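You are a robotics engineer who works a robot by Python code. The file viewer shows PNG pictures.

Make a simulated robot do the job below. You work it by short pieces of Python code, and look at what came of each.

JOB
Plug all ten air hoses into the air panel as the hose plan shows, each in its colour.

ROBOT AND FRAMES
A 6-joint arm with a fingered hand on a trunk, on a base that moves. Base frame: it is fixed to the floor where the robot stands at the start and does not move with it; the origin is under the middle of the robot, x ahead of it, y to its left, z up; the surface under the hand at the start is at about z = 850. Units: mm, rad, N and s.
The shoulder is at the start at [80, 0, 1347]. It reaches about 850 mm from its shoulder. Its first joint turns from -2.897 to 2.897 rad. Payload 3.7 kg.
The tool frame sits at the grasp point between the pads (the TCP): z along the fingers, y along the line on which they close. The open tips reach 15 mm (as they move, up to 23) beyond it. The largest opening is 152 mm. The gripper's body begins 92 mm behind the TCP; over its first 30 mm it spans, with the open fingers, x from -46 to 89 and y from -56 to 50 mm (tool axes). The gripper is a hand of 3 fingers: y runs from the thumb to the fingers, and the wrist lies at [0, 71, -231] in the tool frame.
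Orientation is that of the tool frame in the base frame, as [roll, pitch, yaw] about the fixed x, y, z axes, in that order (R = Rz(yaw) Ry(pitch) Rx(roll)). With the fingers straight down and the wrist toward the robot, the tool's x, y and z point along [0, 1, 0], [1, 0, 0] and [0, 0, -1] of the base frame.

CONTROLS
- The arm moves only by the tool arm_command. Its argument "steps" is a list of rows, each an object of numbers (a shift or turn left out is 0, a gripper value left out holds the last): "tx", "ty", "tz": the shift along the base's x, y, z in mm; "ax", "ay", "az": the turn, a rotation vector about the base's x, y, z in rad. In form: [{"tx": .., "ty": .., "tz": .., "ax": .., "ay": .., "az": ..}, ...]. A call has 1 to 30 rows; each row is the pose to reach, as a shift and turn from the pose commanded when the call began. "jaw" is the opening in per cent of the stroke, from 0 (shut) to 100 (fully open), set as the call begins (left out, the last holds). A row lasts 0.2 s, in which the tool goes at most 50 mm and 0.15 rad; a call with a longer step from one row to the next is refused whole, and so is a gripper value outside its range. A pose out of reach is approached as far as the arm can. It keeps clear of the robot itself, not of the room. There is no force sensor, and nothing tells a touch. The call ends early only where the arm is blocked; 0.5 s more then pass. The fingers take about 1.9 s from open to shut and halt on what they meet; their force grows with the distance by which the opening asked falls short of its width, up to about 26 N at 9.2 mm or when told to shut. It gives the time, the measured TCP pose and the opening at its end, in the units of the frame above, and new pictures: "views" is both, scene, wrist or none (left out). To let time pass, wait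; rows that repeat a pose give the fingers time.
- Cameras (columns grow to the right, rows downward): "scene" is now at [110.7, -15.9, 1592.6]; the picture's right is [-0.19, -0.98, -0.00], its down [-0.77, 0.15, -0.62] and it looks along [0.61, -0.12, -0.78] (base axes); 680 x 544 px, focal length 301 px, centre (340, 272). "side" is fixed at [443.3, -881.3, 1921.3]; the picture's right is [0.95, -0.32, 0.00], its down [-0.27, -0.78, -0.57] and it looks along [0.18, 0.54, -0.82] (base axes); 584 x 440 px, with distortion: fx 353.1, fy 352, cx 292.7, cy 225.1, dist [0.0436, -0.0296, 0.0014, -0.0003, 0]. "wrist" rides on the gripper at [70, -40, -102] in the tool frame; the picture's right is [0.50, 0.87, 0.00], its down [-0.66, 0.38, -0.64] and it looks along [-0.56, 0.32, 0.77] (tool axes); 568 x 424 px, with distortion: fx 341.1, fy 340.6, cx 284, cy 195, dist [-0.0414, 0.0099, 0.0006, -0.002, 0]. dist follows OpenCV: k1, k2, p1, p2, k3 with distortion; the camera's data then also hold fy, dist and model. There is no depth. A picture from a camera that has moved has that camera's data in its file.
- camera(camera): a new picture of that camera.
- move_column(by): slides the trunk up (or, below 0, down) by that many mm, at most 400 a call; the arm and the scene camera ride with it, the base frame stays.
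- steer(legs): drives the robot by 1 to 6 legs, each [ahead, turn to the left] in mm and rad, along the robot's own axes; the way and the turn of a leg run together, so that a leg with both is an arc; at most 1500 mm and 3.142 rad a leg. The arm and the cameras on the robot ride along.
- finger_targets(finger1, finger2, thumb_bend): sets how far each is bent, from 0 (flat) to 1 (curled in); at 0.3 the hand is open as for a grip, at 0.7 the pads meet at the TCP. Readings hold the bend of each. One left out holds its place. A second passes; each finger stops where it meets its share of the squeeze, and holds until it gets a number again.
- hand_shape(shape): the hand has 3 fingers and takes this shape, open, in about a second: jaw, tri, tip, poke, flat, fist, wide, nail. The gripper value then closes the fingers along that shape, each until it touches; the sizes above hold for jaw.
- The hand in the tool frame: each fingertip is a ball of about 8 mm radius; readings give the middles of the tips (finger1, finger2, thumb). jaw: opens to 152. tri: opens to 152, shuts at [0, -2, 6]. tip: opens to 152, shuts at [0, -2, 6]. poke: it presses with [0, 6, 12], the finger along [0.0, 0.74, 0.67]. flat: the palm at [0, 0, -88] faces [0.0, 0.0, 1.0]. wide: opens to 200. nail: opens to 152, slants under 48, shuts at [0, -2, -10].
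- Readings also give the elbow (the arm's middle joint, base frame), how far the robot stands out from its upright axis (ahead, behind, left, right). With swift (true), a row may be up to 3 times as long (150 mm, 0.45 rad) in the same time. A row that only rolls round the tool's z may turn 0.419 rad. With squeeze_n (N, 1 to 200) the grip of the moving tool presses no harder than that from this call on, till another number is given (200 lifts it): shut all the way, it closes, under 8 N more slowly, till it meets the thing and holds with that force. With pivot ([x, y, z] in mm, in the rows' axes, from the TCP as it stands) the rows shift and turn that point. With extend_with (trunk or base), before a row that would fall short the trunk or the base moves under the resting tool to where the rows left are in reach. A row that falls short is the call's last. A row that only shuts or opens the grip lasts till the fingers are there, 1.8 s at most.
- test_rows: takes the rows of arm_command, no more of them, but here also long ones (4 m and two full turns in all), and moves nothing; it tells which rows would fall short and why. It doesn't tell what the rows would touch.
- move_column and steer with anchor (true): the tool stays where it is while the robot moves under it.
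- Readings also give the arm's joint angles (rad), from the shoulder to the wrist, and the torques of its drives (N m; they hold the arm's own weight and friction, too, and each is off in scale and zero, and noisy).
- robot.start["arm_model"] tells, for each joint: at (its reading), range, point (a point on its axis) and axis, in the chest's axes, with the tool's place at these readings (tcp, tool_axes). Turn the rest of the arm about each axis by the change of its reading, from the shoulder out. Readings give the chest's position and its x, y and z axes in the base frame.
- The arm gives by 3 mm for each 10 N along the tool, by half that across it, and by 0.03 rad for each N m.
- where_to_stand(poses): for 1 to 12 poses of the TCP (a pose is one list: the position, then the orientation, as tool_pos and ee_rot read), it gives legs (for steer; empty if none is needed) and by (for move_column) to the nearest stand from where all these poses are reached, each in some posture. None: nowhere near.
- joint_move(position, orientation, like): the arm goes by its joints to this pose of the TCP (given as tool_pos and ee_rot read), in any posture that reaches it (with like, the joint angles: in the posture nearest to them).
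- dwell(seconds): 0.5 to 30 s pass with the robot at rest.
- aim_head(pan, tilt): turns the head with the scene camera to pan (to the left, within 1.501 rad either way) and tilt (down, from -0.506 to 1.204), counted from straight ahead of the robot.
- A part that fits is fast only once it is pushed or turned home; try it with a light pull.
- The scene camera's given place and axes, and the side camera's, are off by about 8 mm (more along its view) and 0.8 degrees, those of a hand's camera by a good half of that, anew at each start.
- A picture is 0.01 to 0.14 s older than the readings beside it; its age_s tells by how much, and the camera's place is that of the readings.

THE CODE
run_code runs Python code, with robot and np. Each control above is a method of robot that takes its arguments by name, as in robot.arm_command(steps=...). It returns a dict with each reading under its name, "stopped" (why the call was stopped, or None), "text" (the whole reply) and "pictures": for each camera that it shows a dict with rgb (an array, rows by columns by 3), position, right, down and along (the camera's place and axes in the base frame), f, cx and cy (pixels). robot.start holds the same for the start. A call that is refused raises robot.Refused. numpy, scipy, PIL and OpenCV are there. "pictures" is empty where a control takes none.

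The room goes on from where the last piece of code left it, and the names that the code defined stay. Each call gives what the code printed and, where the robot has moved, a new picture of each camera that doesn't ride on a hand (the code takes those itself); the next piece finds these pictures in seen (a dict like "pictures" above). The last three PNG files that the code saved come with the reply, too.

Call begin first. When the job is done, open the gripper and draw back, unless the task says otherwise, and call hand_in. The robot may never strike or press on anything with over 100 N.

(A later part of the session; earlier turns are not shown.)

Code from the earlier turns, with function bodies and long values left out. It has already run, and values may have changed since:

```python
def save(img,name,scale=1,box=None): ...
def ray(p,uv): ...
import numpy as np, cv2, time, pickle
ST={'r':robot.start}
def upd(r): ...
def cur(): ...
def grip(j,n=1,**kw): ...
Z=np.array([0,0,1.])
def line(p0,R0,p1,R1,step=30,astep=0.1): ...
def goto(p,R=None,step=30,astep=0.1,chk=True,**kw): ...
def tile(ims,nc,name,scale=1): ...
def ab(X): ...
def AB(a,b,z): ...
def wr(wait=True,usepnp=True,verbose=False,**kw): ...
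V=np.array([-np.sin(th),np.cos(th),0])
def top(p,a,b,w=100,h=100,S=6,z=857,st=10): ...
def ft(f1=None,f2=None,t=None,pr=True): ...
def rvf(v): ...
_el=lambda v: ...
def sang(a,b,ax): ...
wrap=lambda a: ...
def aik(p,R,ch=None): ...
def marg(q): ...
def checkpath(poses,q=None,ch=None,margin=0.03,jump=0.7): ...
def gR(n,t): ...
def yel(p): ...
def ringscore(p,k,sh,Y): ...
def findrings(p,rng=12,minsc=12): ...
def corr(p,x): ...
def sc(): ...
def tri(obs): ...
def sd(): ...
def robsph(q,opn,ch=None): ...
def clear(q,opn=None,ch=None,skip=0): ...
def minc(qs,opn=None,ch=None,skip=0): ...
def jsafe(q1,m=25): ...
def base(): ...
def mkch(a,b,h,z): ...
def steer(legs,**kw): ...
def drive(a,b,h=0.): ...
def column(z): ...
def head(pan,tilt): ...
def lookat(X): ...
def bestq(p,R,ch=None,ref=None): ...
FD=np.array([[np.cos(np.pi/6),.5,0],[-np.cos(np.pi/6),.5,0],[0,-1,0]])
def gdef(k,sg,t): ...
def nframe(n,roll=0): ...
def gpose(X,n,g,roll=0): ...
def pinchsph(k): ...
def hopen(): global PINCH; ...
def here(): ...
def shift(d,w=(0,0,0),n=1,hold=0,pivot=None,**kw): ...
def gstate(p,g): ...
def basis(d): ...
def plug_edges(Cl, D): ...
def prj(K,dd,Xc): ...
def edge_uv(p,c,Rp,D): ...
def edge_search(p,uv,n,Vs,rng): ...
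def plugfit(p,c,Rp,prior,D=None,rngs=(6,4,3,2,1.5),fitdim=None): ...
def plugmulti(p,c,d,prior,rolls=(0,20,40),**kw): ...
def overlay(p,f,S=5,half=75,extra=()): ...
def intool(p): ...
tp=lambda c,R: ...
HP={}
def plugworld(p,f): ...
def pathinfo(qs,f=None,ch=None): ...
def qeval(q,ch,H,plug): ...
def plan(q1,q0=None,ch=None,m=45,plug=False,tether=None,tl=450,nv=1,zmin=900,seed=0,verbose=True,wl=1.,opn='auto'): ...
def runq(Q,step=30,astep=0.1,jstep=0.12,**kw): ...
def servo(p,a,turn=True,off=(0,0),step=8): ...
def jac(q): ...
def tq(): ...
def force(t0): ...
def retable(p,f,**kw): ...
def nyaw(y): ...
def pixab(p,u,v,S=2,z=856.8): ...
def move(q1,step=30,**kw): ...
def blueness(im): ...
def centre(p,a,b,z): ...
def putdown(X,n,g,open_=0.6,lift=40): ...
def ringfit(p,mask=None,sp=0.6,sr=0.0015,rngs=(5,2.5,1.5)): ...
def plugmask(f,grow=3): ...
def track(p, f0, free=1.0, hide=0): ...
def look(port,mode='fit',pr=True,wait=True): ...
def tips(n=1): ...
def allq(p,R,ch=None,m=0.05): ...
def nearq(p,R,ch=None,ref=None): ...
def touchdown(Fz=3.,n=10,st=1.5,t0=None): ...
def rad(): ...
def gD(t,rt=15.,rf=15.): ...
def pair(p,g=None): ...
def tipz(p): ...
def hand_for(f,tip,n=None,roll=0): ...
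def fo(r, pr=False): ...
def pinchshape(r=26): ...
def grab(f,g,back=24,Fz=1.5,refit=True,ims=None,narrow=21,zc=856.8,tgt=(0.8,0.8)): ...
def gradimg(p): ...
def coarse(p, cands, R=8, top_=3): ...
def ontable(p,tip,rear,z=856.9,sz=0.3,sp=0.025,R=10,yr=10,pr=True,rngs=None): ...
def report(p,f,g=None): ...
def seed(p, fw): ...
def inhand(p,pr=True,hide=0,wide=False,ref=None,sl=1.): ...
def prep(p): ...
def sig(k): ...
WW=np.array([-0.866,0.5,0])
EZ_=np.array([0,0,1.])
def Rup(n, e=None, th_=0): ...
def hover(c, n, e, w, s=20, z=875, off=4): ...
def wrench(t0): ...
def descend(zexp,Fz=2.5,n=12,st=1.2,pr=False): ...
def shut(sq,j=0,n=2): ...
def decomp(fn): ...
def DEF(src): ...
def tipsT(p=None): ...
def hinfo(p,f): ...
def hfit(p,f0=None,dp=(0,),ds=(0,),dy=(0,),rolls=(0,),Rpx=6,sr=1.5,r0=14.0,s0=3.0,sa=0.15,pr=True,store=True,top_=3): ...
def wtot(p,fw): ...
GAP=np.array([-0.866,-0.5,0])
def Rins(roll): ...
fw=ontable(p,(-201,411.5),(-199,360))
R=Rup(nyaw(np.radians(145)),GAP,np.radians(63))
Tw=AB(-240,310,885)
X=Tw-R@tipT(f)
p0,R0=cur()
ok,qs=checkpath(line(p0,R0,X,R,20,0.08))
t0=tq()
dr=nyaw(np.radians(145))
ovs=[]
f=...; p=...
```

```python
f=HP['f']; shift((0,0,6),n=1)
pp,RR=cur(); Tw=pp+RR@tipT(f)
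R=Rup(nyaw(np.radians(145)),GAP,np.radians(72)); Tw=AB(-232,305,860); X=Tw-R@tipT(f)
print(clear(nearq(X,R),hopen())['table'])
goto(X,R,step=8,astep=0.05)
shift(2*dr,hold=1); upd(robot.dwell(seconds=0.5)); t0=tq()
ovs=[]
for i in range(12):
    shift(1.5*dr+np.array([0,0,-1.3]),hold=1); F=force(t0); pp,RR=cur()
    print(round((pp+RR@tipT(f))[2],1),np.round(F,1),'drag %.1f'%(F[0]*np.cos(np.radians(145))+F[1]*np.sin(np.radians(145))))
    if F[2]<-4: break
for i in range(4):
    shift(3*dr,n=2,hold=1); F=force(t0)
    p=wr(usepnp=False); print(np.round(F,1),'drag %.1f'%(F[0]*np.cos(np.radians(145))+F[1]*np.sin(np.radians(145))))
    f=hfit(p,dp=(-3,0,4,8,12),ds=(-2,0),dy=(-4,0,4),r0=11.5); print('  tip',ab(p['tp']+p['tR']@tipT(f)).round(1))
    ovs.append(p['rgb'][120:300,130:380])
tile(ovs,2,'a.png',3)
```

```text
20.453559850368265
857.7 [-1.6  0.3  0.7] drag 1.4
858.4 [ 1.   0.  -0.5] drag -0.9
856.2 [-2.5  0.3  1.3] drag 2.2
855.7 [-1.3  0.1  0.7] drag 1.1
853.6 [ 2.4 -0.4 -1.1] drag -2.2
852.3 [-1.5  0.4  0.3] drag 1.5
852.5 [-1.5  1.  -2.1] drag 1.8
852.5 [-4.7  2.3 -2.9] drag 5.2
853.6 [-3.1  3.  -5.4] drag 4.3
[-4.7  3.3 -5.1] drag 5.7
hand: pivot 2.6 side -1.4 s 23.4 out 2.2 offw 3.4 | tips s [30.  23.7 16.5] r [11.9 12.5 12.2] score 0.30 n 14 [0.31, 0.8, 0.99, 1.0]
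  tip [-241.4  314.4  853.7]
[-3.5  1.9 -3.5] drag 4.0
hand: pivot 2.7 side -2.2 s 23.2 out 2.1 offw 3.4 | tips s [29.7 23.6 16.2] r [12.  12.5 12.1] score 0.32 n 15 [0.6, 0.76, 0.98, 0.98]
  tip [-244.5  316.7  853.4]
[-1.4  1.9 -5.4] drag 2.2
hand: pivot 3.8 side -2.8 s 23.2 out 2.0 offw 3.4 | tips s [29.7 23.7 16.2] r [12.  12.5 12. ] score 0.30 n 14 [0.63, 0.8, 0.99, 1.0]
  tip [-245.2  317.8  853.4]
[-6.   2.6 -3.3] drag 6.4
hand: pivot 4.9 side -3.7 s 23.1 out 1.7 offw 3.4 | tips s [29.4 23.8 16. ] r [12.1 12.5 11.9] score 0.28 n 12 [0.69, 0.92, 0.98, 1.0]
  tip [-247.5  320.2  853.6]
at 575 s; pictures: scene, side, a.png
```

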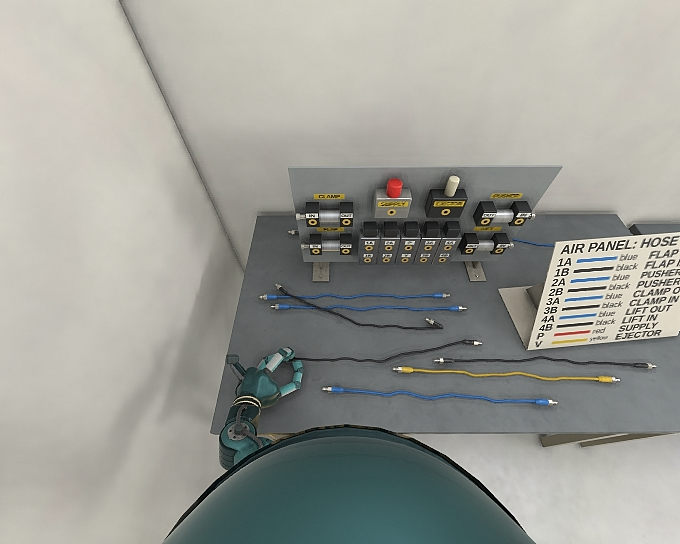

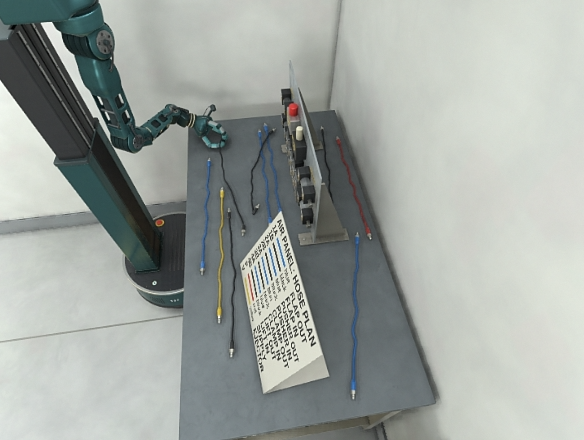

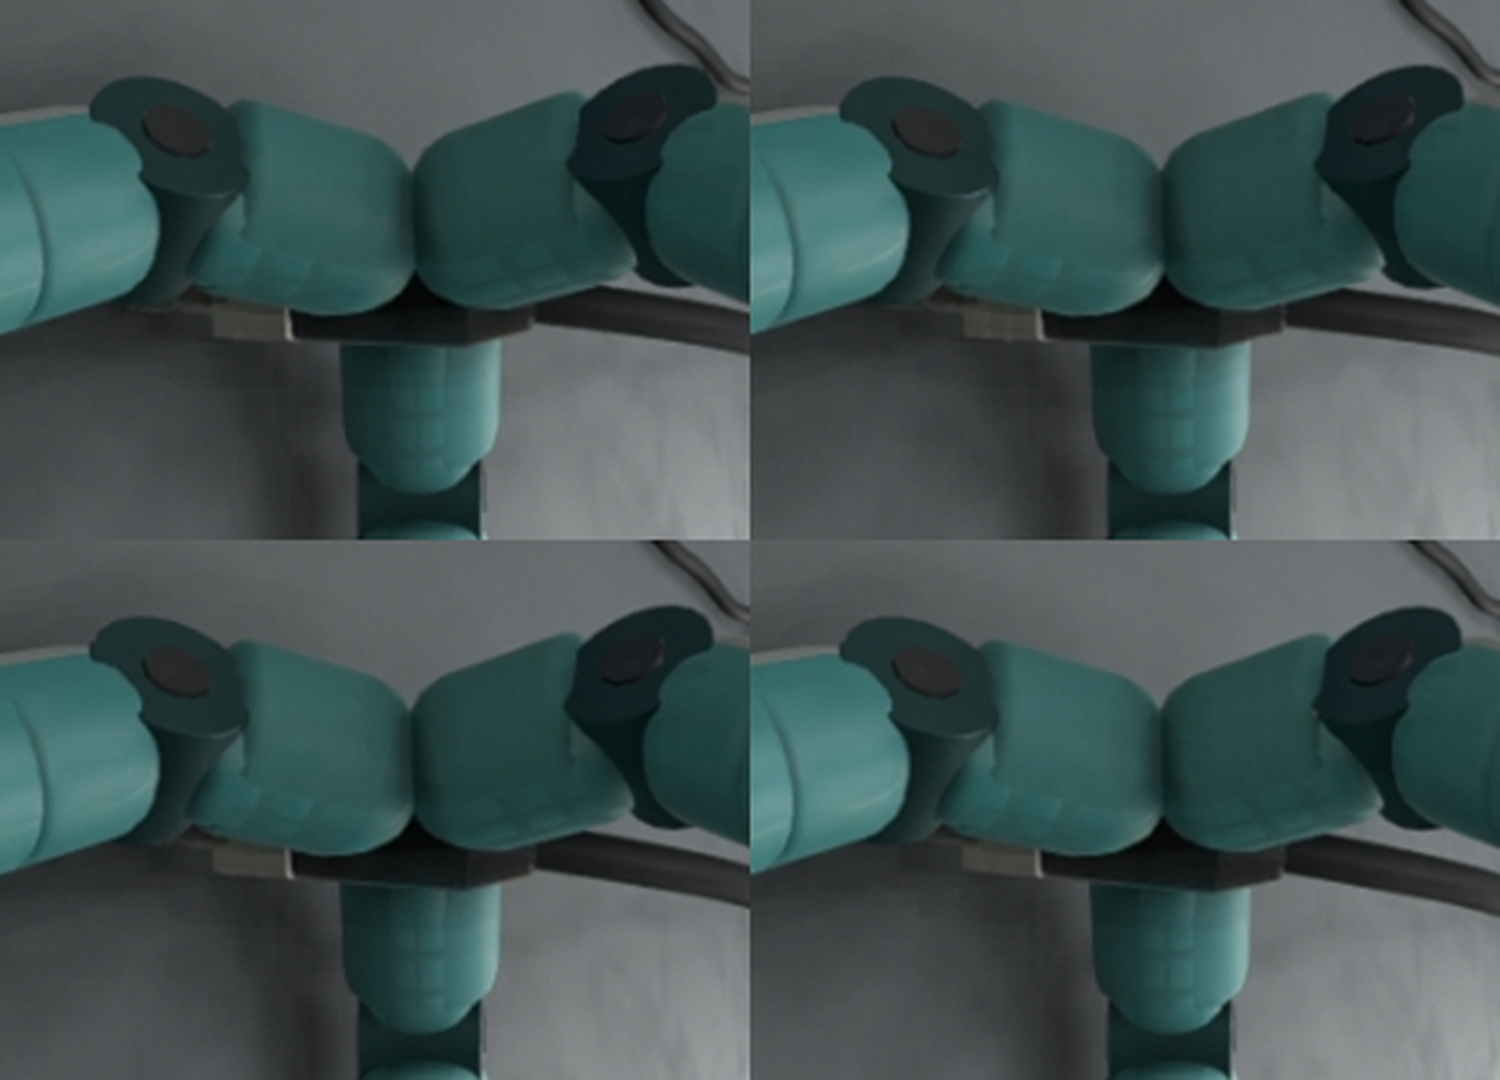

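```python
shift((0,0,8),n=2)
p=wr(usepnp=False); q=intool(p)
def onfp(uv,k,hw):
    nrm=np.cross(FD[k],EZ_); 
    if nrm@q['position']<0: nrm=-nrm
    dd=ray(q,uv); dd=dd[1] if isinstance(dd,tuple) else dd
    t=(hw-nrm@q['position'])/(nrm@dd); X=q['position']+t*dd
    return round(X@FD[k],1),round(X[2],1),round(t,1)
for hw in (8,10,12):
    print(hw,'thumb distal',onfp((288/1.5,250/1.5),2,hw),'mid',onfp((88/1.5,272/1.5),2,hw),' f1 distal',onfp((512/1.5,241/1.5),0,hw),'mid',onfp((677/1.5,280/1.5),0,hw))
print(ST['r']['fingertips'])
save(p['rgb'],'b.png',2.5)
s_=sc(); save(s_['rgb'],'a.png',6,(200,320,340,440))
```

```text
8 thumb distal (np.float64(29.1), np.float64(-16.8), np.float64(104.1)) mid (np.float64(55.1), np.float64(-40.1), np.float64(88.8))  f1 distal (np.float64(31.1), np.float64(-15.4), np.float64(102.9)) mid (np.float64(53.6), np.float64(-41.6), np.float64(82.7))
10 thumb distal (np.float64(29.3), np.float64(-19.4), np.float64(100.8)) mid (np.float64(54.5), np.float64(-41.9), np.float64(86.0))  f1 distal (np.float64(31.6), np.float64(-18.2), np.float64(99.5)) mid (np.float64(53.3), np.float64(-43.5), np.float64(79.9))
12 thumb distal (np.float64(29.5), np.float64(-21.9), np.float64(97.6)) mid (np.float64(53.9), np.float64(-43.8), np.float64(83.2))  f1 distal (np.float64(32.0), np.float64(-21.1), np.float64(96.0)) mid (np.float64(52.9), np.float64(-45.4), np.float64(77.1))
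[[6.7, 3.9, -11.3], [-17.2, 9.9, -5.9], [-0.2, -7.8, -12.6]]
at 576 s; pictures: scene, side, b.png, a.png
```

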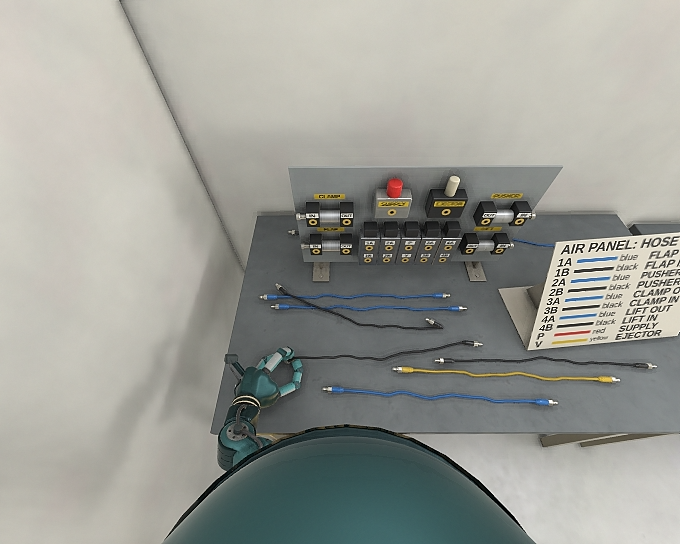

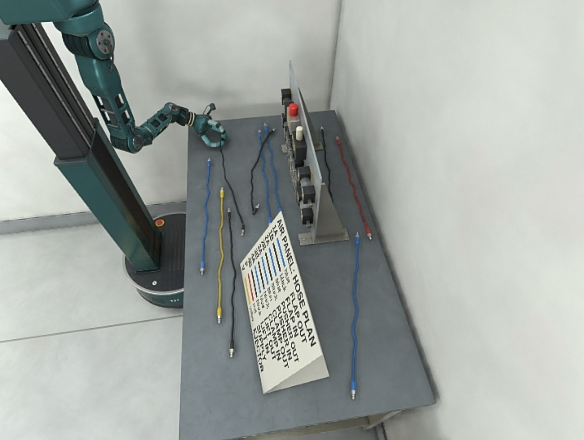

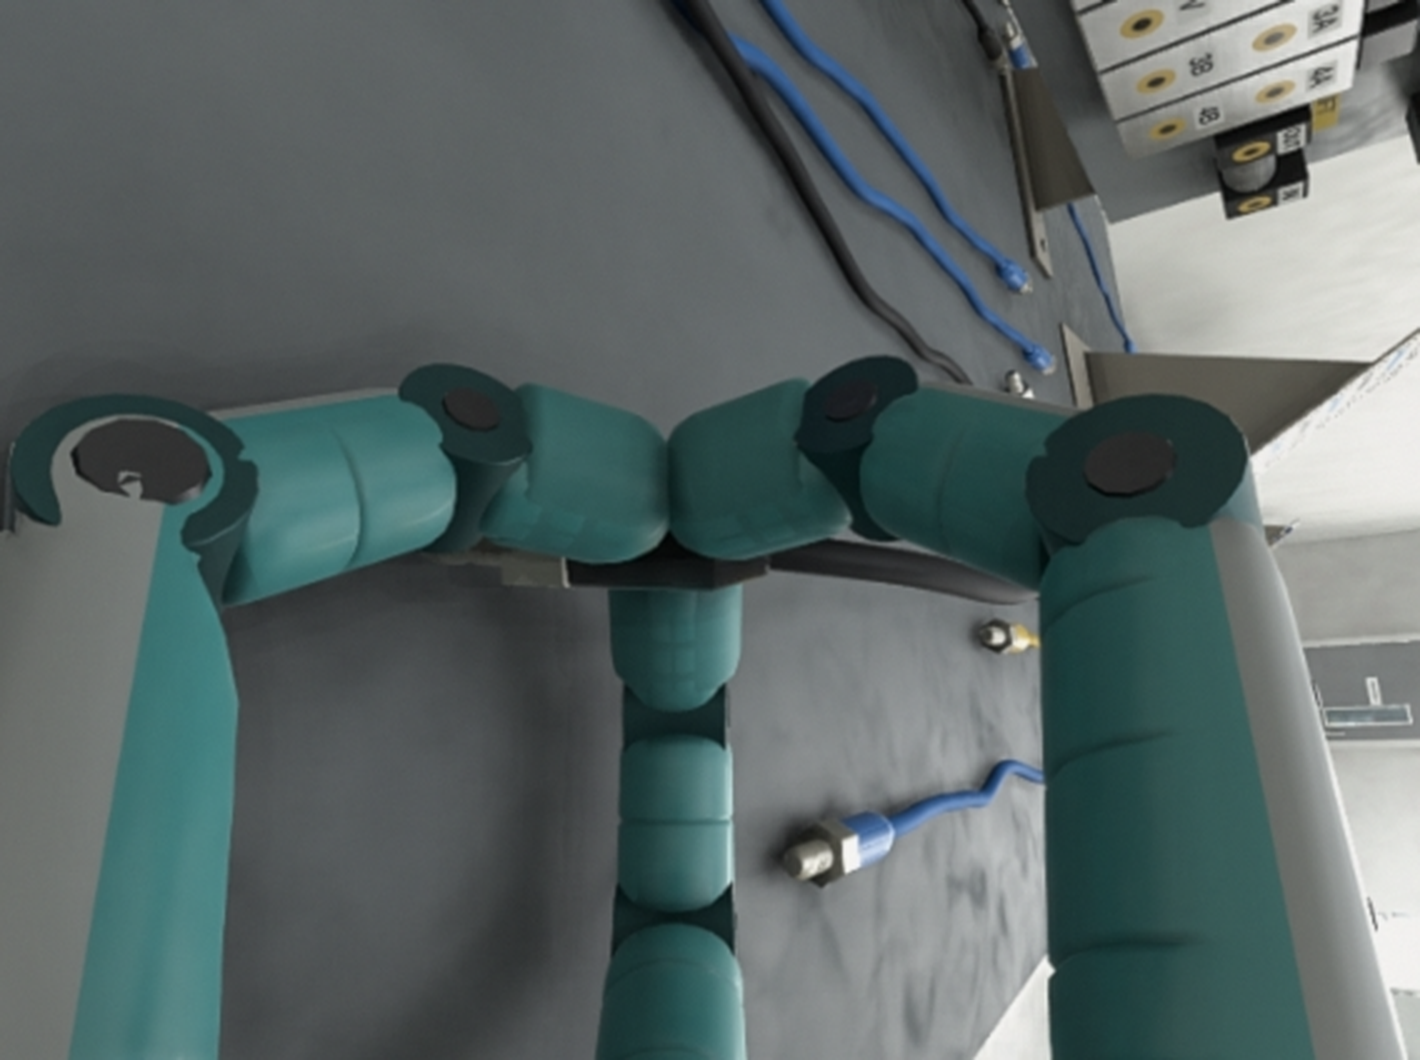

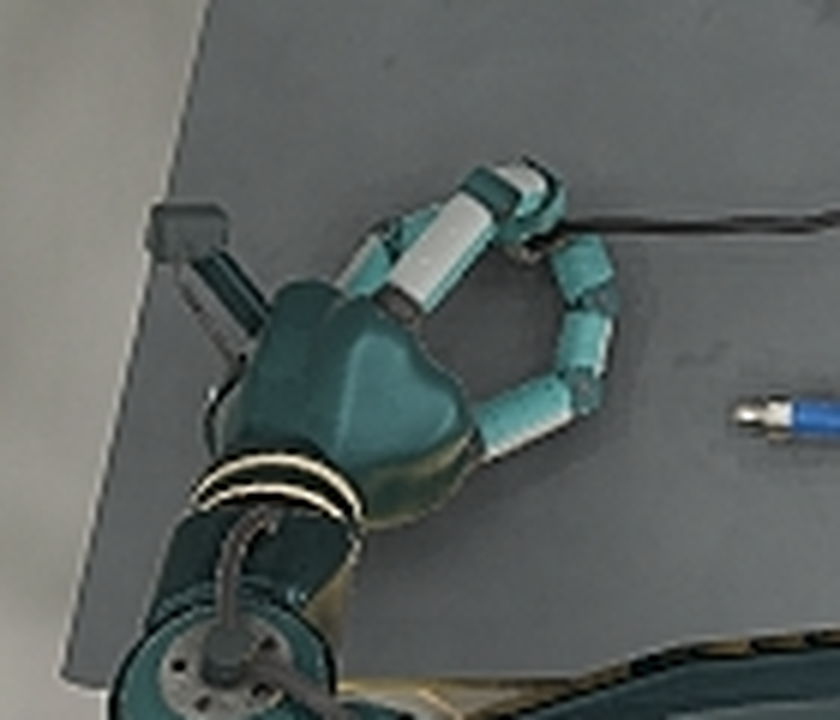

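```python
DEF('''
def laydown(Xg,n,open_=24,lift=45,zt=851):
    f=HP['f']; R=Rup(n,HP['e']); X=np.array(Xg,float); X[2]=885
    goto(X,R,step=15,astep=0.08); X[2]=zt+8; goto(X,R,step=8); X[2]=zt; goto(X,R,step=4)
    shut(5,n=2); grip(open_); upd(robot.dwell(seconds=0.5)); shift((0,0,lift),n=4)
''')
shut(20,n=3); shift((0,0,15),n=2)
laydown(AB(-225,340,0),V)
upd(robot.hand_shape(shape='jaw')); grip(24); upd(robot.dwell(seconds=0.5))
print(ST['r']['fingertips'])
shift((0,0,20),n=2)
p=wr()
save(top(p,-225,340,160,130,6),'a.png',1); save(p['rgb'],'b.png',1.5)
```

```text
opening 5.9 [[5.8, 4.5, -12.8], [-17.4, 9.9, -6.9], [0.1, -8.3, -12.4]]
opening 5.9 [[5.8, 4.5, -12.8], [-16.8, 9.9, -5.4], [-0.1, -8.5, -11.8]]
[[22.8, 12.6, 5.9], [-22.0, 12.2, 6.1], [-0.1, -27.9, 6.0]]
at 593 s; pictures: scene, side, a.png, b.png
```

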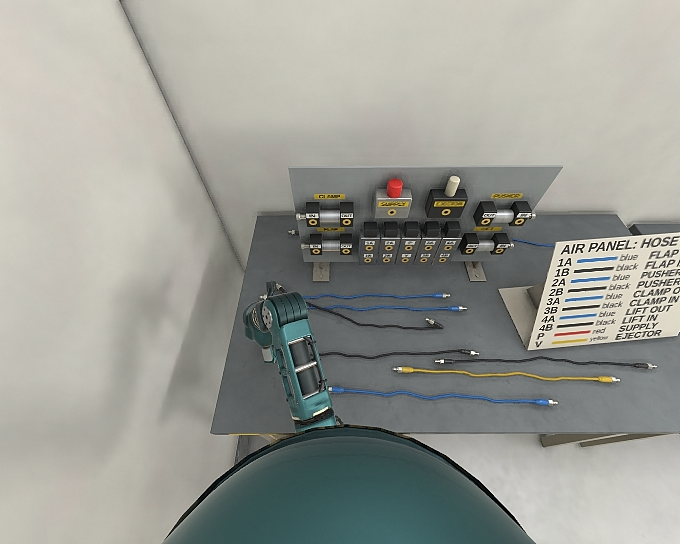

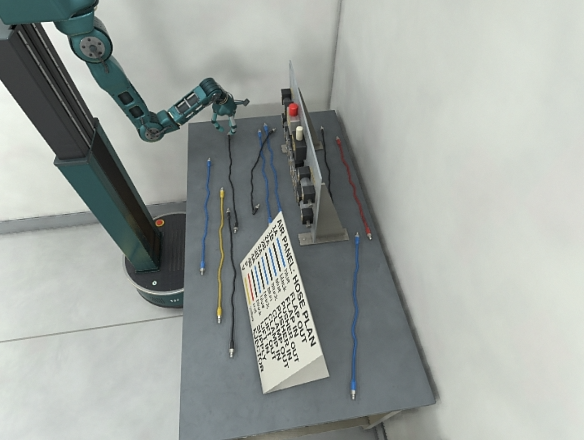

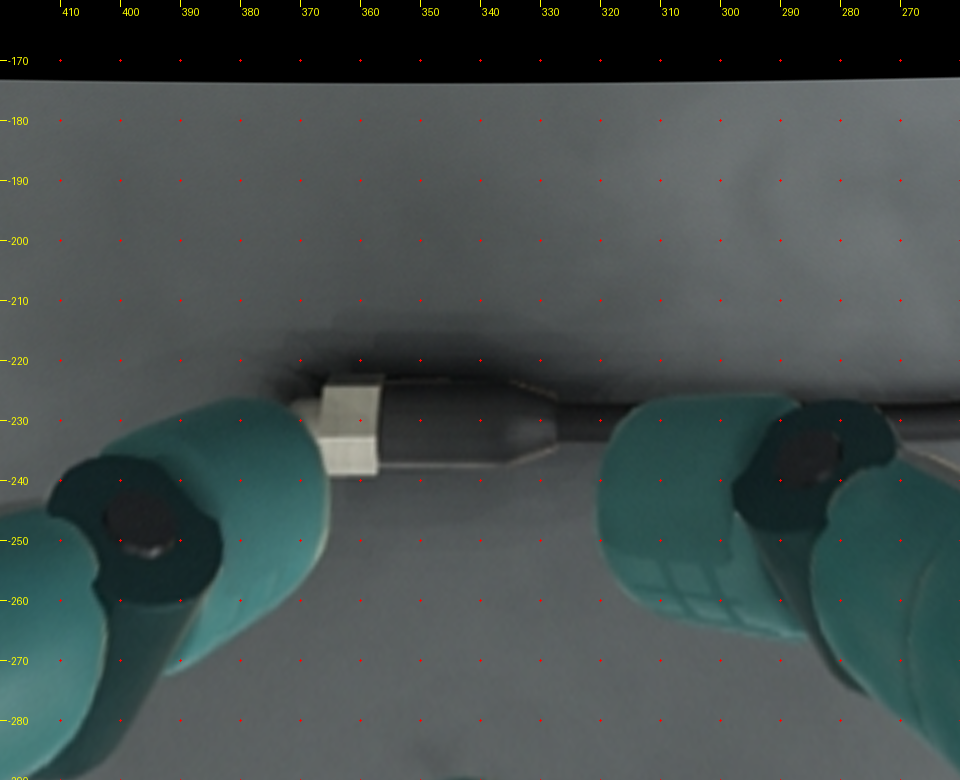

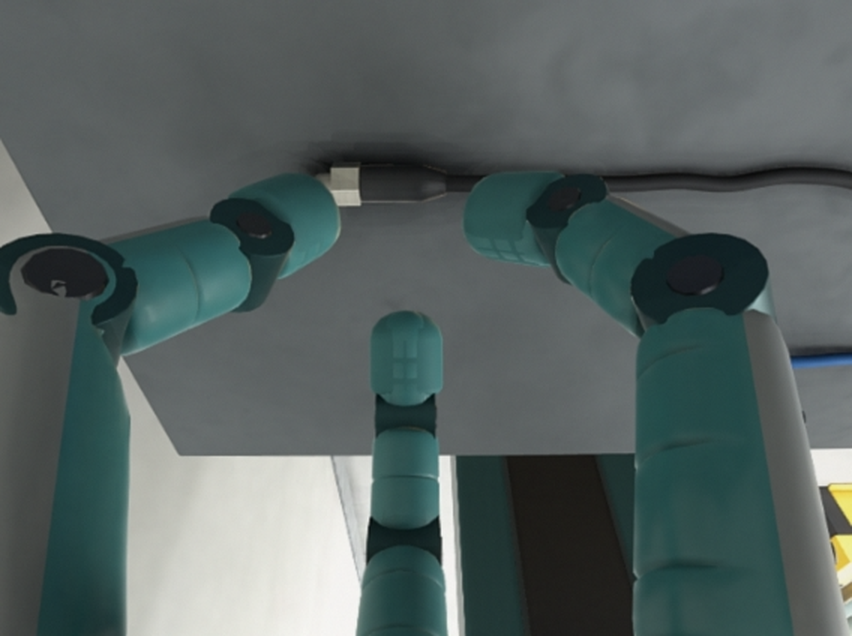

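```python
DEF('''
def npick(fw,s=21,e=EE,w=WW,zt=848.5,sq=(5,12),off=5.0,dbg=None):
    HP['e']=e; HP['w']=w
    n=nyaw(fw['yaw']); X,R=hover(fw['c'],n,e,w,s=s,z=zt+24,off=off)
    goto(X,R,step=15)
    t0,zc=descend(zt)
    if cur()[0][2]>zt+2.5:
        grip(18); upd(robot.dwell(seconds=0.5))
        for i in range(5):
            F=force(t0)
            if F[2]<-3.5 or cur()[0][2]<zt: break
            shift((0,0,-1.3),hold=1); zc-=1.3
        print('second touch',zc,np.round(F,1))
    print('tcp z',cur()[0][2])
    shut(sq[0],n=4)
    p=wr(usepnp=False); f=wtot(p,fw)
    kw=dict(dp=(-4,0,4),ds=(-2,0,2),dy=(-8,-4,0,4,8),rolls=(0,15,30,45),r0=12.5,sr=2.5)
    if dbg is not None: f=hfit(p,f,**kw); dbg.append(p['rgb'][100:300,150:400])
    shift((0,0,8),n=2,hold=1)
    for s_ in sq[1:]:
        shut(s_,n=4)
        if dbg is not None: p=wr(usepnp=False); f=hfit(p,f,**kw); dbg.append(p['rgb'][100:300,150:400])
    if dbg is None: p=wr(usepnp=False); f=hfit(p,f,**kw)
    return p,f
''')
fw=ontable(p,(-231,380),(-230,327))
dbg=[]
p,f=npick(fw,s=21,zt=864.5,sq=(5,5,12,26),dbg=dbg)
tile(dbg,2,'a.png',3)
```

```text
table plug c [-230.9  365.5  856.7] yaw 92.9 pitch 0.2 score 0.62 n 54 [0.46, 0.83, 0.47, 0.61]
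touch at cmd z 864.5 [-0.1 -0.3 -2.6]
tcp z 864.8
opening 17.7 [[12.6, 7.0, 5.2], [-16.2, 10.2, 6.7], [0.2, -17.1, 5.4]]
hand: pivot -0.7 side 5.3 s 22.3 out 4.4 offw 4.5 | tips s [32.4 21.1 13.5] r [12.5 12.7 15.1] score 0.33 n 16 [0.0, 0.81, 0.81, 0.92]
opening 17.3 [[8.9, 5.1, 4.4], [-16.9, 9.9, 6.1], [0.1, -11.8, 3.6]]
hand: pivot 0.5 side 6.4 s 22.6 out 4.3 offw 4.5 | tips s [32.7 21.2 13.9] r [12.3 12.5 15.4] score 0.29 n 13 [0.0, 0.96, 0.73, 0.98]
opening 15.2 [[5.8, 3.9, 2.9], [-16.0, 9.4, 5.7], [0.1, -7.6, 2.3]]
hand: pivot -1.4 side 5.3 s 24.5 out 6.6 offw 2.6 | tips s [31.4 23.4 18.7] r [11.6 12.9 13.4] score 0.06 n 6 [0.0, 0.42, 0.16, 0.0]
opening 15.3 [[6.4, 2.1, 3.6], [-15.3, 8.9, 4.8], [-0.2, -6.3, 0.3]]
hand: pivot -7.0 side 14.6 s 20.7 out 6.6 offw 3.1 | tips s [27.7 17.5 16.8] r [11.5 11.7 13.7] score 0.08 n 7 [0.0, 0.44, 0.0, 0.0]
at 604 s; pictures: scene, side, a.png
```

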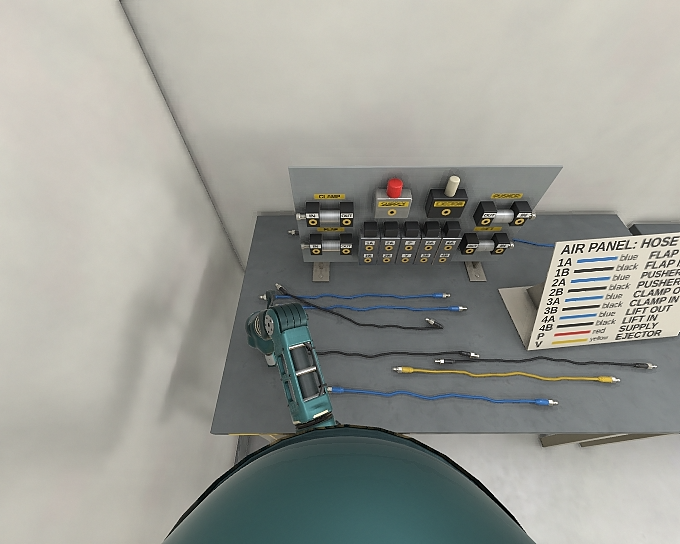

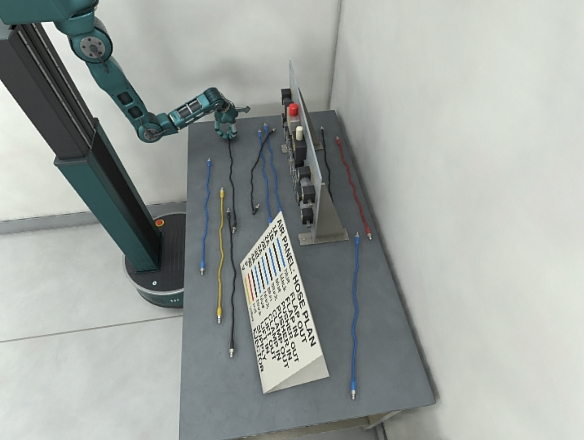

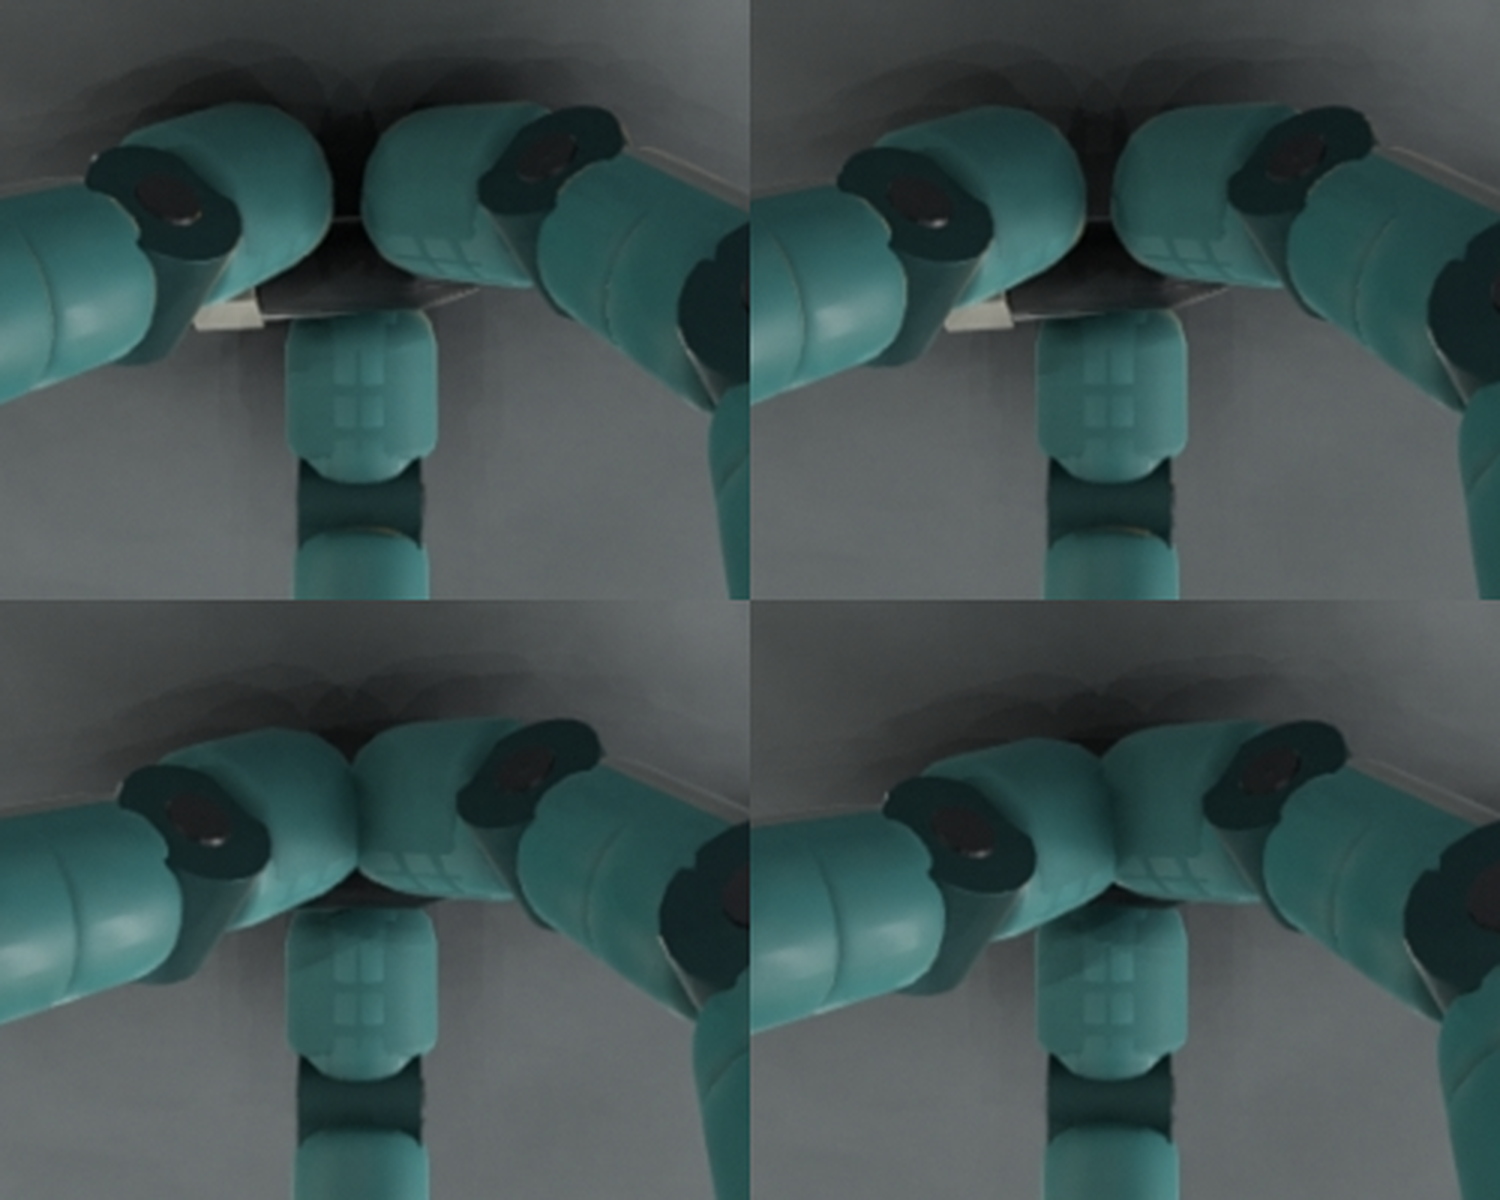

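```python
shift((0,0,-5),n=2); grip(24); upd(robot.dwell(seconds=0.5)); shift((0,0,35),n=3)
upd(robot.hand_shape(shape='nail')); grip(24); upd(robot.dwell(seconds=0.5))
p=wr()
fw=ontable(p,(-231,380),(-230,327))
dbg=[]
p,f=npick(fw,s=25,sq=(5,12,22),dbg=dbg)
tile(dbg,3,'a.png',2.4)
```

```text
table plug c [-231.8  366.2  856.8] yaw 92.2 pitch 1.3 score 0.80 n 61 [0.82, 0.91, 0.74, 0.67]
touch at cmd z 846.1 [-0.  -0.1 -3.6]
tcp z 847.3
opening 19.1 [[12.0, 7.3, -11.1], [-14.8, 8.4, -11.0], [0.5, -18.6, -10.7]]
hand: pivot -0.1 side 3.2 s 24.7 out 1.1 offw 4.7 | tips s [37.5 24.3 12.3] r [11.9 11.6 14.1] score 0.80 n 40 [0.7, 0.86, 0.87, 0.92]
opening 12.5 [[10.2, 5.4, -11.4], [-15.2, 7.5, -8.7], [-0.1, -11.5, -11.7]]
hand: pivot 2.5 side 4.7 s 26.4 out 1.9 offw 4.0 | tips s [37.3 24.4 17.5] r [11.2 11.1 12.6] score 0.60 n 28 [0.88, 0.93, 0.81, 0.12]
opening 9.0 [[8.0, 5.6, -11.7], [-15.0, 9.3, -8.2], [-0.4, -9.9, -12.1]]
hand: pivot 1.1 side 5.3 s 28.2 out 1.7 offw 4.1 | tips s [36.4 27.  21.2] r [11.1 10.4 12.4] score 0.73 n 32 [0.95, 0.92, 0.96, 0.34]
at 625 s; pictures: scene, side, a.png
```

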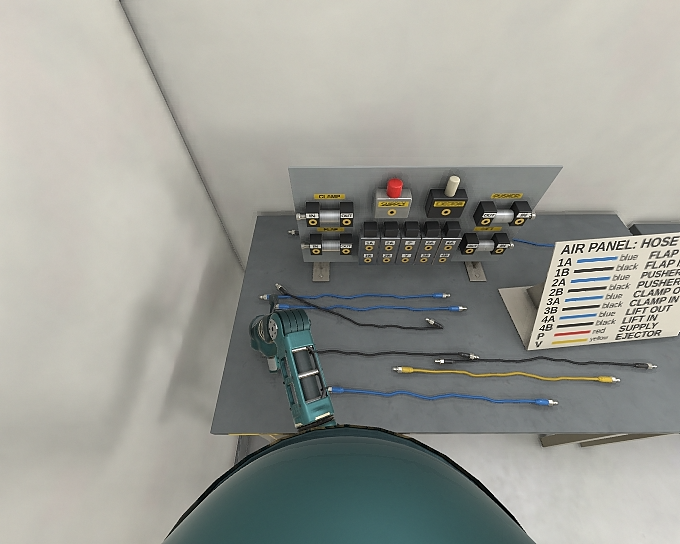

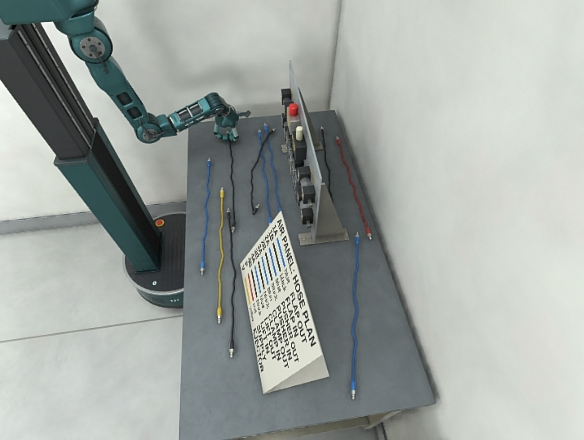

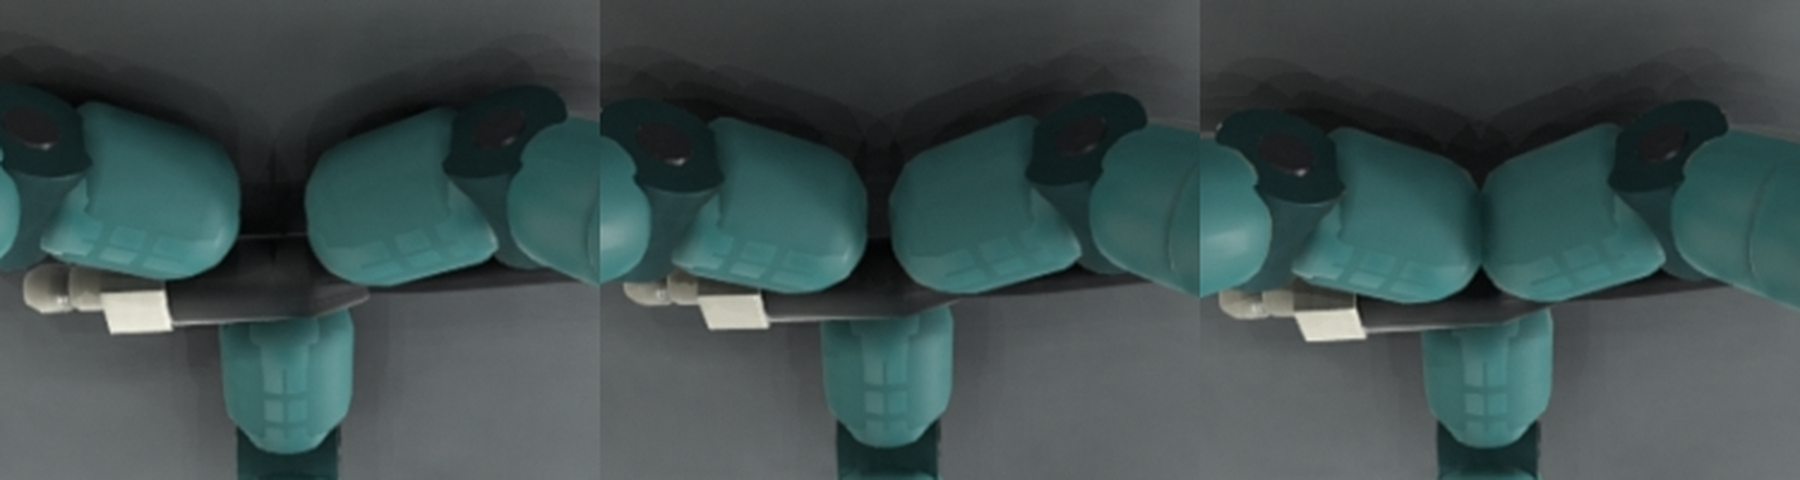

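```python
DEF('''
def fjoints(T):
    out=[]
    for k in range(3):
        r=T[k]@FD[k]; D=np.array([r+22.0,-18.0]); B=np.array([37,-88.]); v=D-B; L=np.linalg.norm(v)
        x=(50**2-35**2+L*L)/(2*L); h=np.sqrt(max(50**2-x*x,0)); u=v/L; K=B+x*u+h*np.array([u[1],-u[0]])
        out+=[(k,r+3.5,T[k][2]-1,8.5,2),(k,D[0],D[1],8,9),(k,K[0],K[1],10.5,9),(k,37,-88,12,11)]
    return out
def support(dn,T=None):
    T=tipsT() if T is None else T; best=(-1e9,None)
    for i,(k,r,z,rad_,hw) in enumerate(fjoints(T)):
        ax=np.cross(FD[k],EZ_); c=abs(ax@dn)
        v=(FD[k]*r+EZ_*z)@dn+hw*c+rad_*np.sqrt(1-c*c) if i%4 else (FD[k]*r+EZ_*z)@dn+rad_
        if v>best[0]: best=(v,i)
    return best
def margin(R,f,T=None):
    dn=-R.T@Z; s_,i=support(dn,T); return tipT(f)@dn+3.5-s_,i
def udir(psi): return EE*np.cos(psi)+WW*np.sin(psi)
''')
f=HP['f']
for psi in (20,25,30,35):
    print(psi,[np.round(margin(Rup(V,udir(np.radians(psi)),np.radians(t)),f),1).tolist() for t in (55,63,70,76,82)])
shift((0,0,40),n=3)
az=np.radians(145); dr=nyaw(az)
R=Rup(dr,udir(np.radians(30)),np.radians(72)); X=AB(-225,310,885)-R@tipT(f)
goto(X,R,step=15,astep=0.08); goto(X-24*Z,R,step=8)
shut(8,n=3)
shift(2*dr,hold=1); upd(robot.dwell(seconds=0.5)); t0=tq()
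p=wr(usepnp=False); f=hfit(p,dp=(-4,0,4),dy=(-4,0,4),r0=11.5)
ovs=[p['rgb'][120:300,130:380]]
for i in range(12):
    shift(1.0*dr+np.array([0,0,-1.3]),hold=1); F=force(t0); pp,RR=cur()
    print(round((pp+RR@tipT(f))[2],1),np.round(F,1))
    if F[2]<-2.5: break
for i in range(5):
    shift(3*dr,n=2,hold=1); F=force(t0)
    p=wr(usepnp=False); print(np.round(F,1),'drag %.1f'%(F[0]*np.cos(az)+F[1]*np.sin(az)))
    f=hfit(p,dp=(-3,0,4,8,12),ds=(-2,0),dy=(-4,0,4),r0=11.5); print('  tip',ab(p['tp']+p['tR']@tipT(f)).round(1),margin(p['tR'],f))
    ovs.append(p['rgb'][120:300,130:380])
tile(ovs,3,'a.png',2.4)
```

```text
20 [[11.6, 10.0], [7.8, 10.0], [4.2, 10.0], [1.0, 10.0], [-2.4, 10.0]]
25 [[14.5, 10.0], [11.0, 10.0], [7.7, 10.0], [4.6, 10.0], [1.3, 10.0]]
30 [[12.2, 5.0], [12.3, 5.0], [9.3, 6.0], [6.0, 6.0], [2.5, 6.0]]
35 [[9.1, 5.0], [7.8, 6.0], [3.9, 6.0], [0.3, 6.0], [-3.3, 6.0]]
opening 6.9 [[7.5, 3.9, -10.6], [-15.8, 9.4, -7.4], [0.0, -8.5, -11.2]]
hand: pivot -0.0 side 6.6 s 28.1 out 2.6 offw 3.4 | tips s [36.1 26.6 21.6] r [10.9 11.7 12.4] score 0.37 n 32 [0.4, 0.26, 0.95, 0.69]
859.4 [-0.4 -0.1  0.2]
858.3 [ 0.3 -0.1 -0. ]
857.1 [-0.5  0.2  0.2]
856.2 [-2.5  0.5  1.3]
855.0 [-0.1  0.2  0.1]
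854.0 [ 0.3 -0.  -0.1]
853.7 [-0.8 -0.3  0.3]
852.0 [ 1.2  0.1 -3.4]
[-4.2  1.3 -1.3] drag 4.1
hand: pivot -0.3 side 4.2 s 27.2 out 2.2 offw 3.4 | tips s [35.3 26.8 19.5] r [10.8 12.  12.6] score 0.38 n 30 [0.32, 0.37, 0.86, 0.96]
  tip [-234.2  318.3  852.3] (np.float64(7.63977133743629), 6)
[-4.2  1.  -1.5] drag 4.1
hand: pivot 0.5 side 4.4 s 27.3 out 2.4 offw 3.4 | tips s [35.5 26.8 19.7] r [10.7 12.1 12.6] score 0.34 n 29 [0.3, 0.37, 0.91, 0.45]
  tip [-235.4  319.4  852.5] (np.float64(7.93768606512246), 6)
[-4.6  1.2 -1. ] drag 4.4
hand: pivot 1.2 side 4.2 s 27.4 out 2.3 offw 3.3 | tips s [35.5 26.9 19.7] r [10.6 12.2 12.5] score 0.31 n 25 [0.34, 0.33, 0.94, 0.47]
  tip [-238.   321.6  852.5] (np.float64(7.95776002101648), 6)
[-2.3  0.8 -2.8] drag 2.3
hand: pivot 1.5 side 3.8 s 27.3 out 2.2 offw 3.2 | tips s [35.4 26.9 19.6] r [10.5 12.3 12.3] score 0.31 n 25 [0.27, 0.36, 0.93, 0.61]
  tip [-240.1  323.2  852.5] (np.float64(7.7642529837131775), 6)
[-4.4  0.5  0.4] drag 3.9
hand: pivot 1.1 side 3.9 s 27.3 out 2.1 offw 3.1 | tips s [35.4 26.9 19.6] r [10.5 12.3 12.3] score 0.35 n 26 [0.4, 0.34, 0.9, 0.69]
  tip [-243.4  325.2  853.2] (np.float64(7.724768754381934), 6)
at 644 s; pictures: scene, side, a.png
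```

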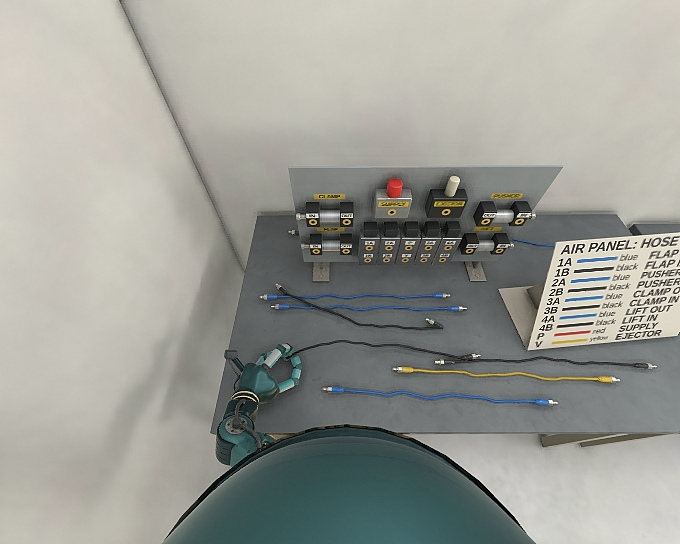

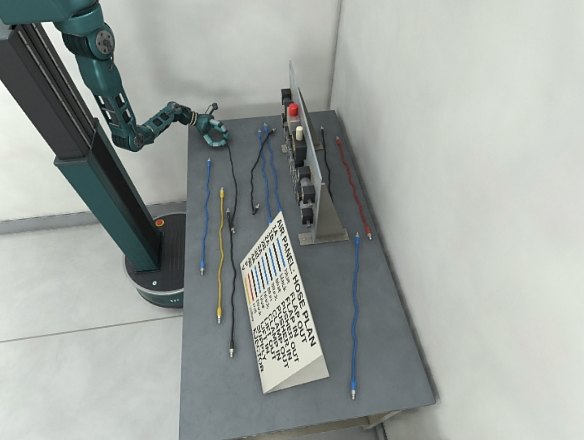

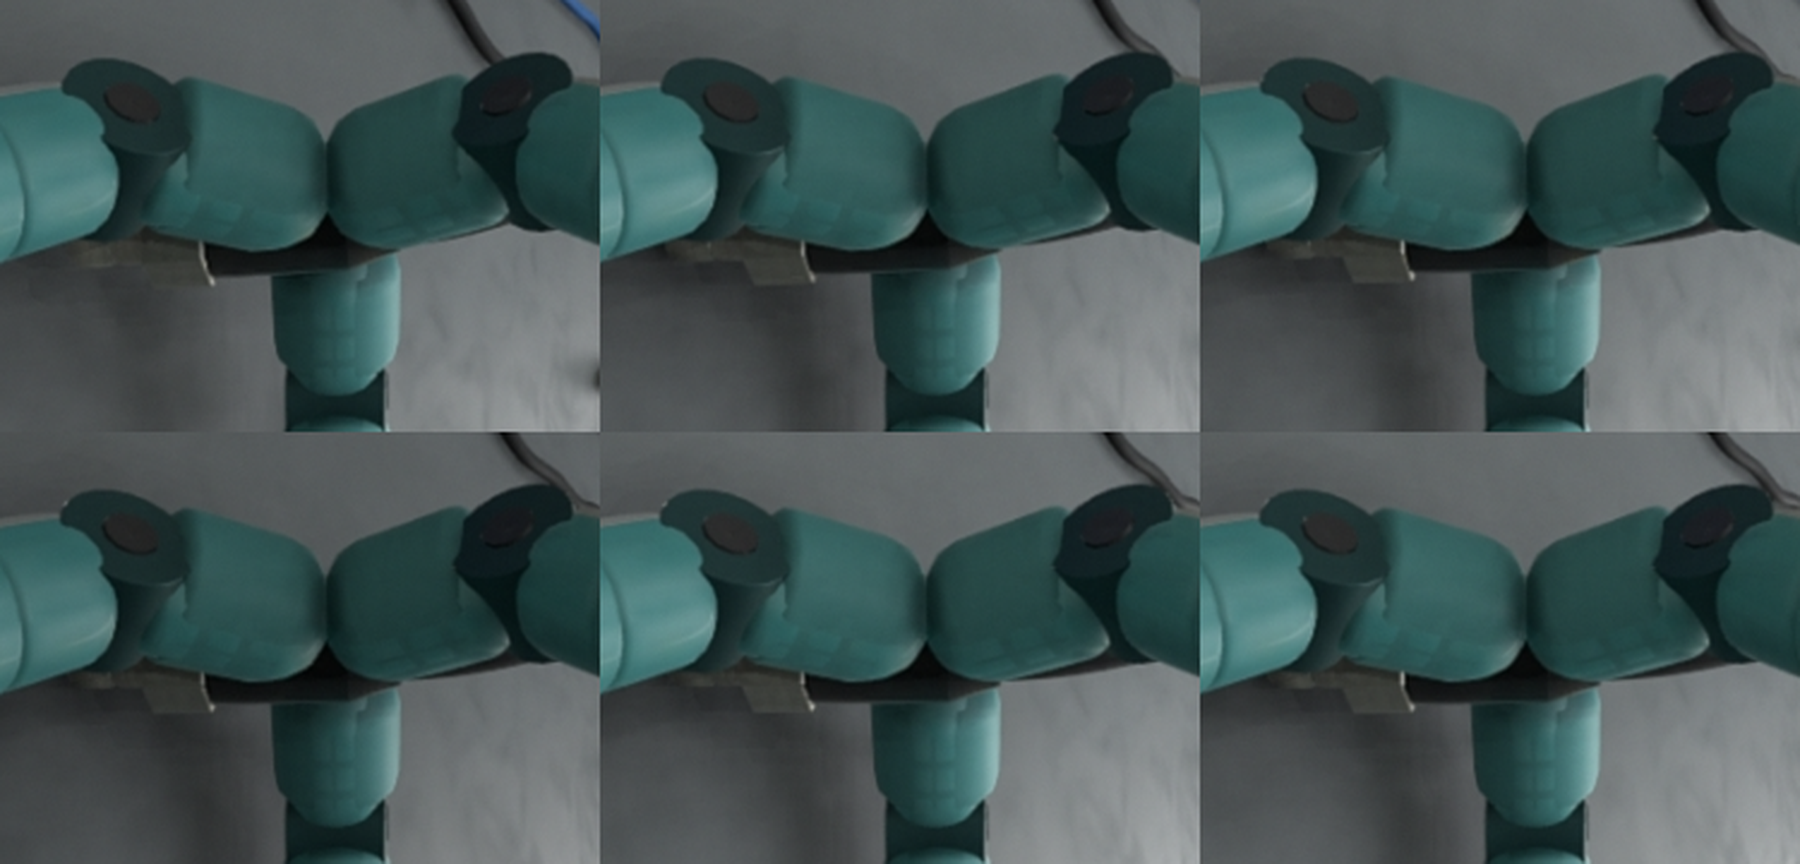

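```python
shut(4,n=4); ovs=[]
side=np.cross(Z,dr)
print('w in world',(cur()[1]@WW)@side)
for i in range(6):
    shift(3*dr-np.sign((cur()[1]@WW)@side)*1.0*side+np.array([0,0,-0.6]),n=2,hold=1); F=force(t0)
    p=wr(usepnp=False); print(np.round(F,1),'drag %.1f'%(F[0]*np.cos(az)+F[1]*np.sin(az)))
    f=hfit(p,dp=(-3,0,4,8,12),ds=(-2,0),dy=(-4,0,4),r0=11.5); print('  tip',ab(p['tp']+p['tR']@tipT(f)).round(1),margin(p['tR'],f))
    ovs.append(np.clip(p['rgb'][120:300,130:380]*1.5,0,255).astype(np.uint8))
tile(ovs,3,'a.png',2.4)
```

```text
opening 6.8 [[7.5, 3.7, -11.0], [-16.2, 8.9, -6.3], [-0.2, -10.4, -10.8]]
w in world 0.8665964184805146
[-3.4  1.3 -1.2] drag 3.5
hand: pivot 0.2 side 3.4 s 27.2 out 3.0 offw 3.0 | tips s [37.1 26.  18.5] r [11.  12.5 12.7] score 0.33 n 27 [0.41, 0.34, 0.8, 0.96]
  tip [-244.8  326.8  853. ] (np.float64(7.417565731033832), 6)
[-2.3  0.5 -1.8] drag 2.2
hand: pivot -1.7 side 2.8 s 26.9 out 3.0 offw 3.0 | tips s [36.5 26.1 18.2] r [10.5 12.4 12.8] score 0.33 n 27 [0.55, 0.26, 0.87, 0.43]
  tip [-246.7  330.8  853. ] (np.float64(6.900481926123167), 6)
[ 0.4  1.6 -5. ] drag 0.6
hand: pivot -1.9 side 2.6 s 26.7 out 3.3 offw 3.0 | tips s [36.2 25.9 17.9] r [10.7 12.4 12.8] score 0.31 n 27 [0.19, 0.39, 0.94, 0.17]
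  tip [-248.2  331.8  852.4] (np.float64(6.785900443239743), 6)
[-1.6  1.3 -3. ] drag 2.1
hand: pivot -2.0 side 2.6 s 26.6 out 3.1 offw 3.0 | tips s [36.1 25.8 17.8] r [10.5 12.5 12.7] score 0.33 n 28 [0.35, 0.35, 0.88, 0.37]
  tip [-249.7  334.9  852.3] (np.float64(6.436872088668121), 6)
[-0.7  1.9 -4.5] drag 1.7
hand: pivot -0.1 side -2.2 s 26.2 out 3.2 offw 3.4 | tips s [35.2 26.6 16.8] r [11.6 12.  12.6] score 0.23 n 18 [0.21, 0.26, 0.84, 0.95]
  tip [-249.1  337.7  852.8] (np.float64(5.420358239659297), 6)
[-2.8  3.  -4.2] drag 4.0
hand: pivot 0.5 side -1.8 s 25.8 out 3.1 offw 3.3 | tips s [34.8 26.  16.5] r [11.3 12.2 12.5] score 0.25 n 18 [0.13, 0.39, 0.8, 1.0]
  tip [-251.1  339.5  852.8] (np.float64(5.16831490029362), 6)
at 654 s; pictures: scene, side, a.png
```

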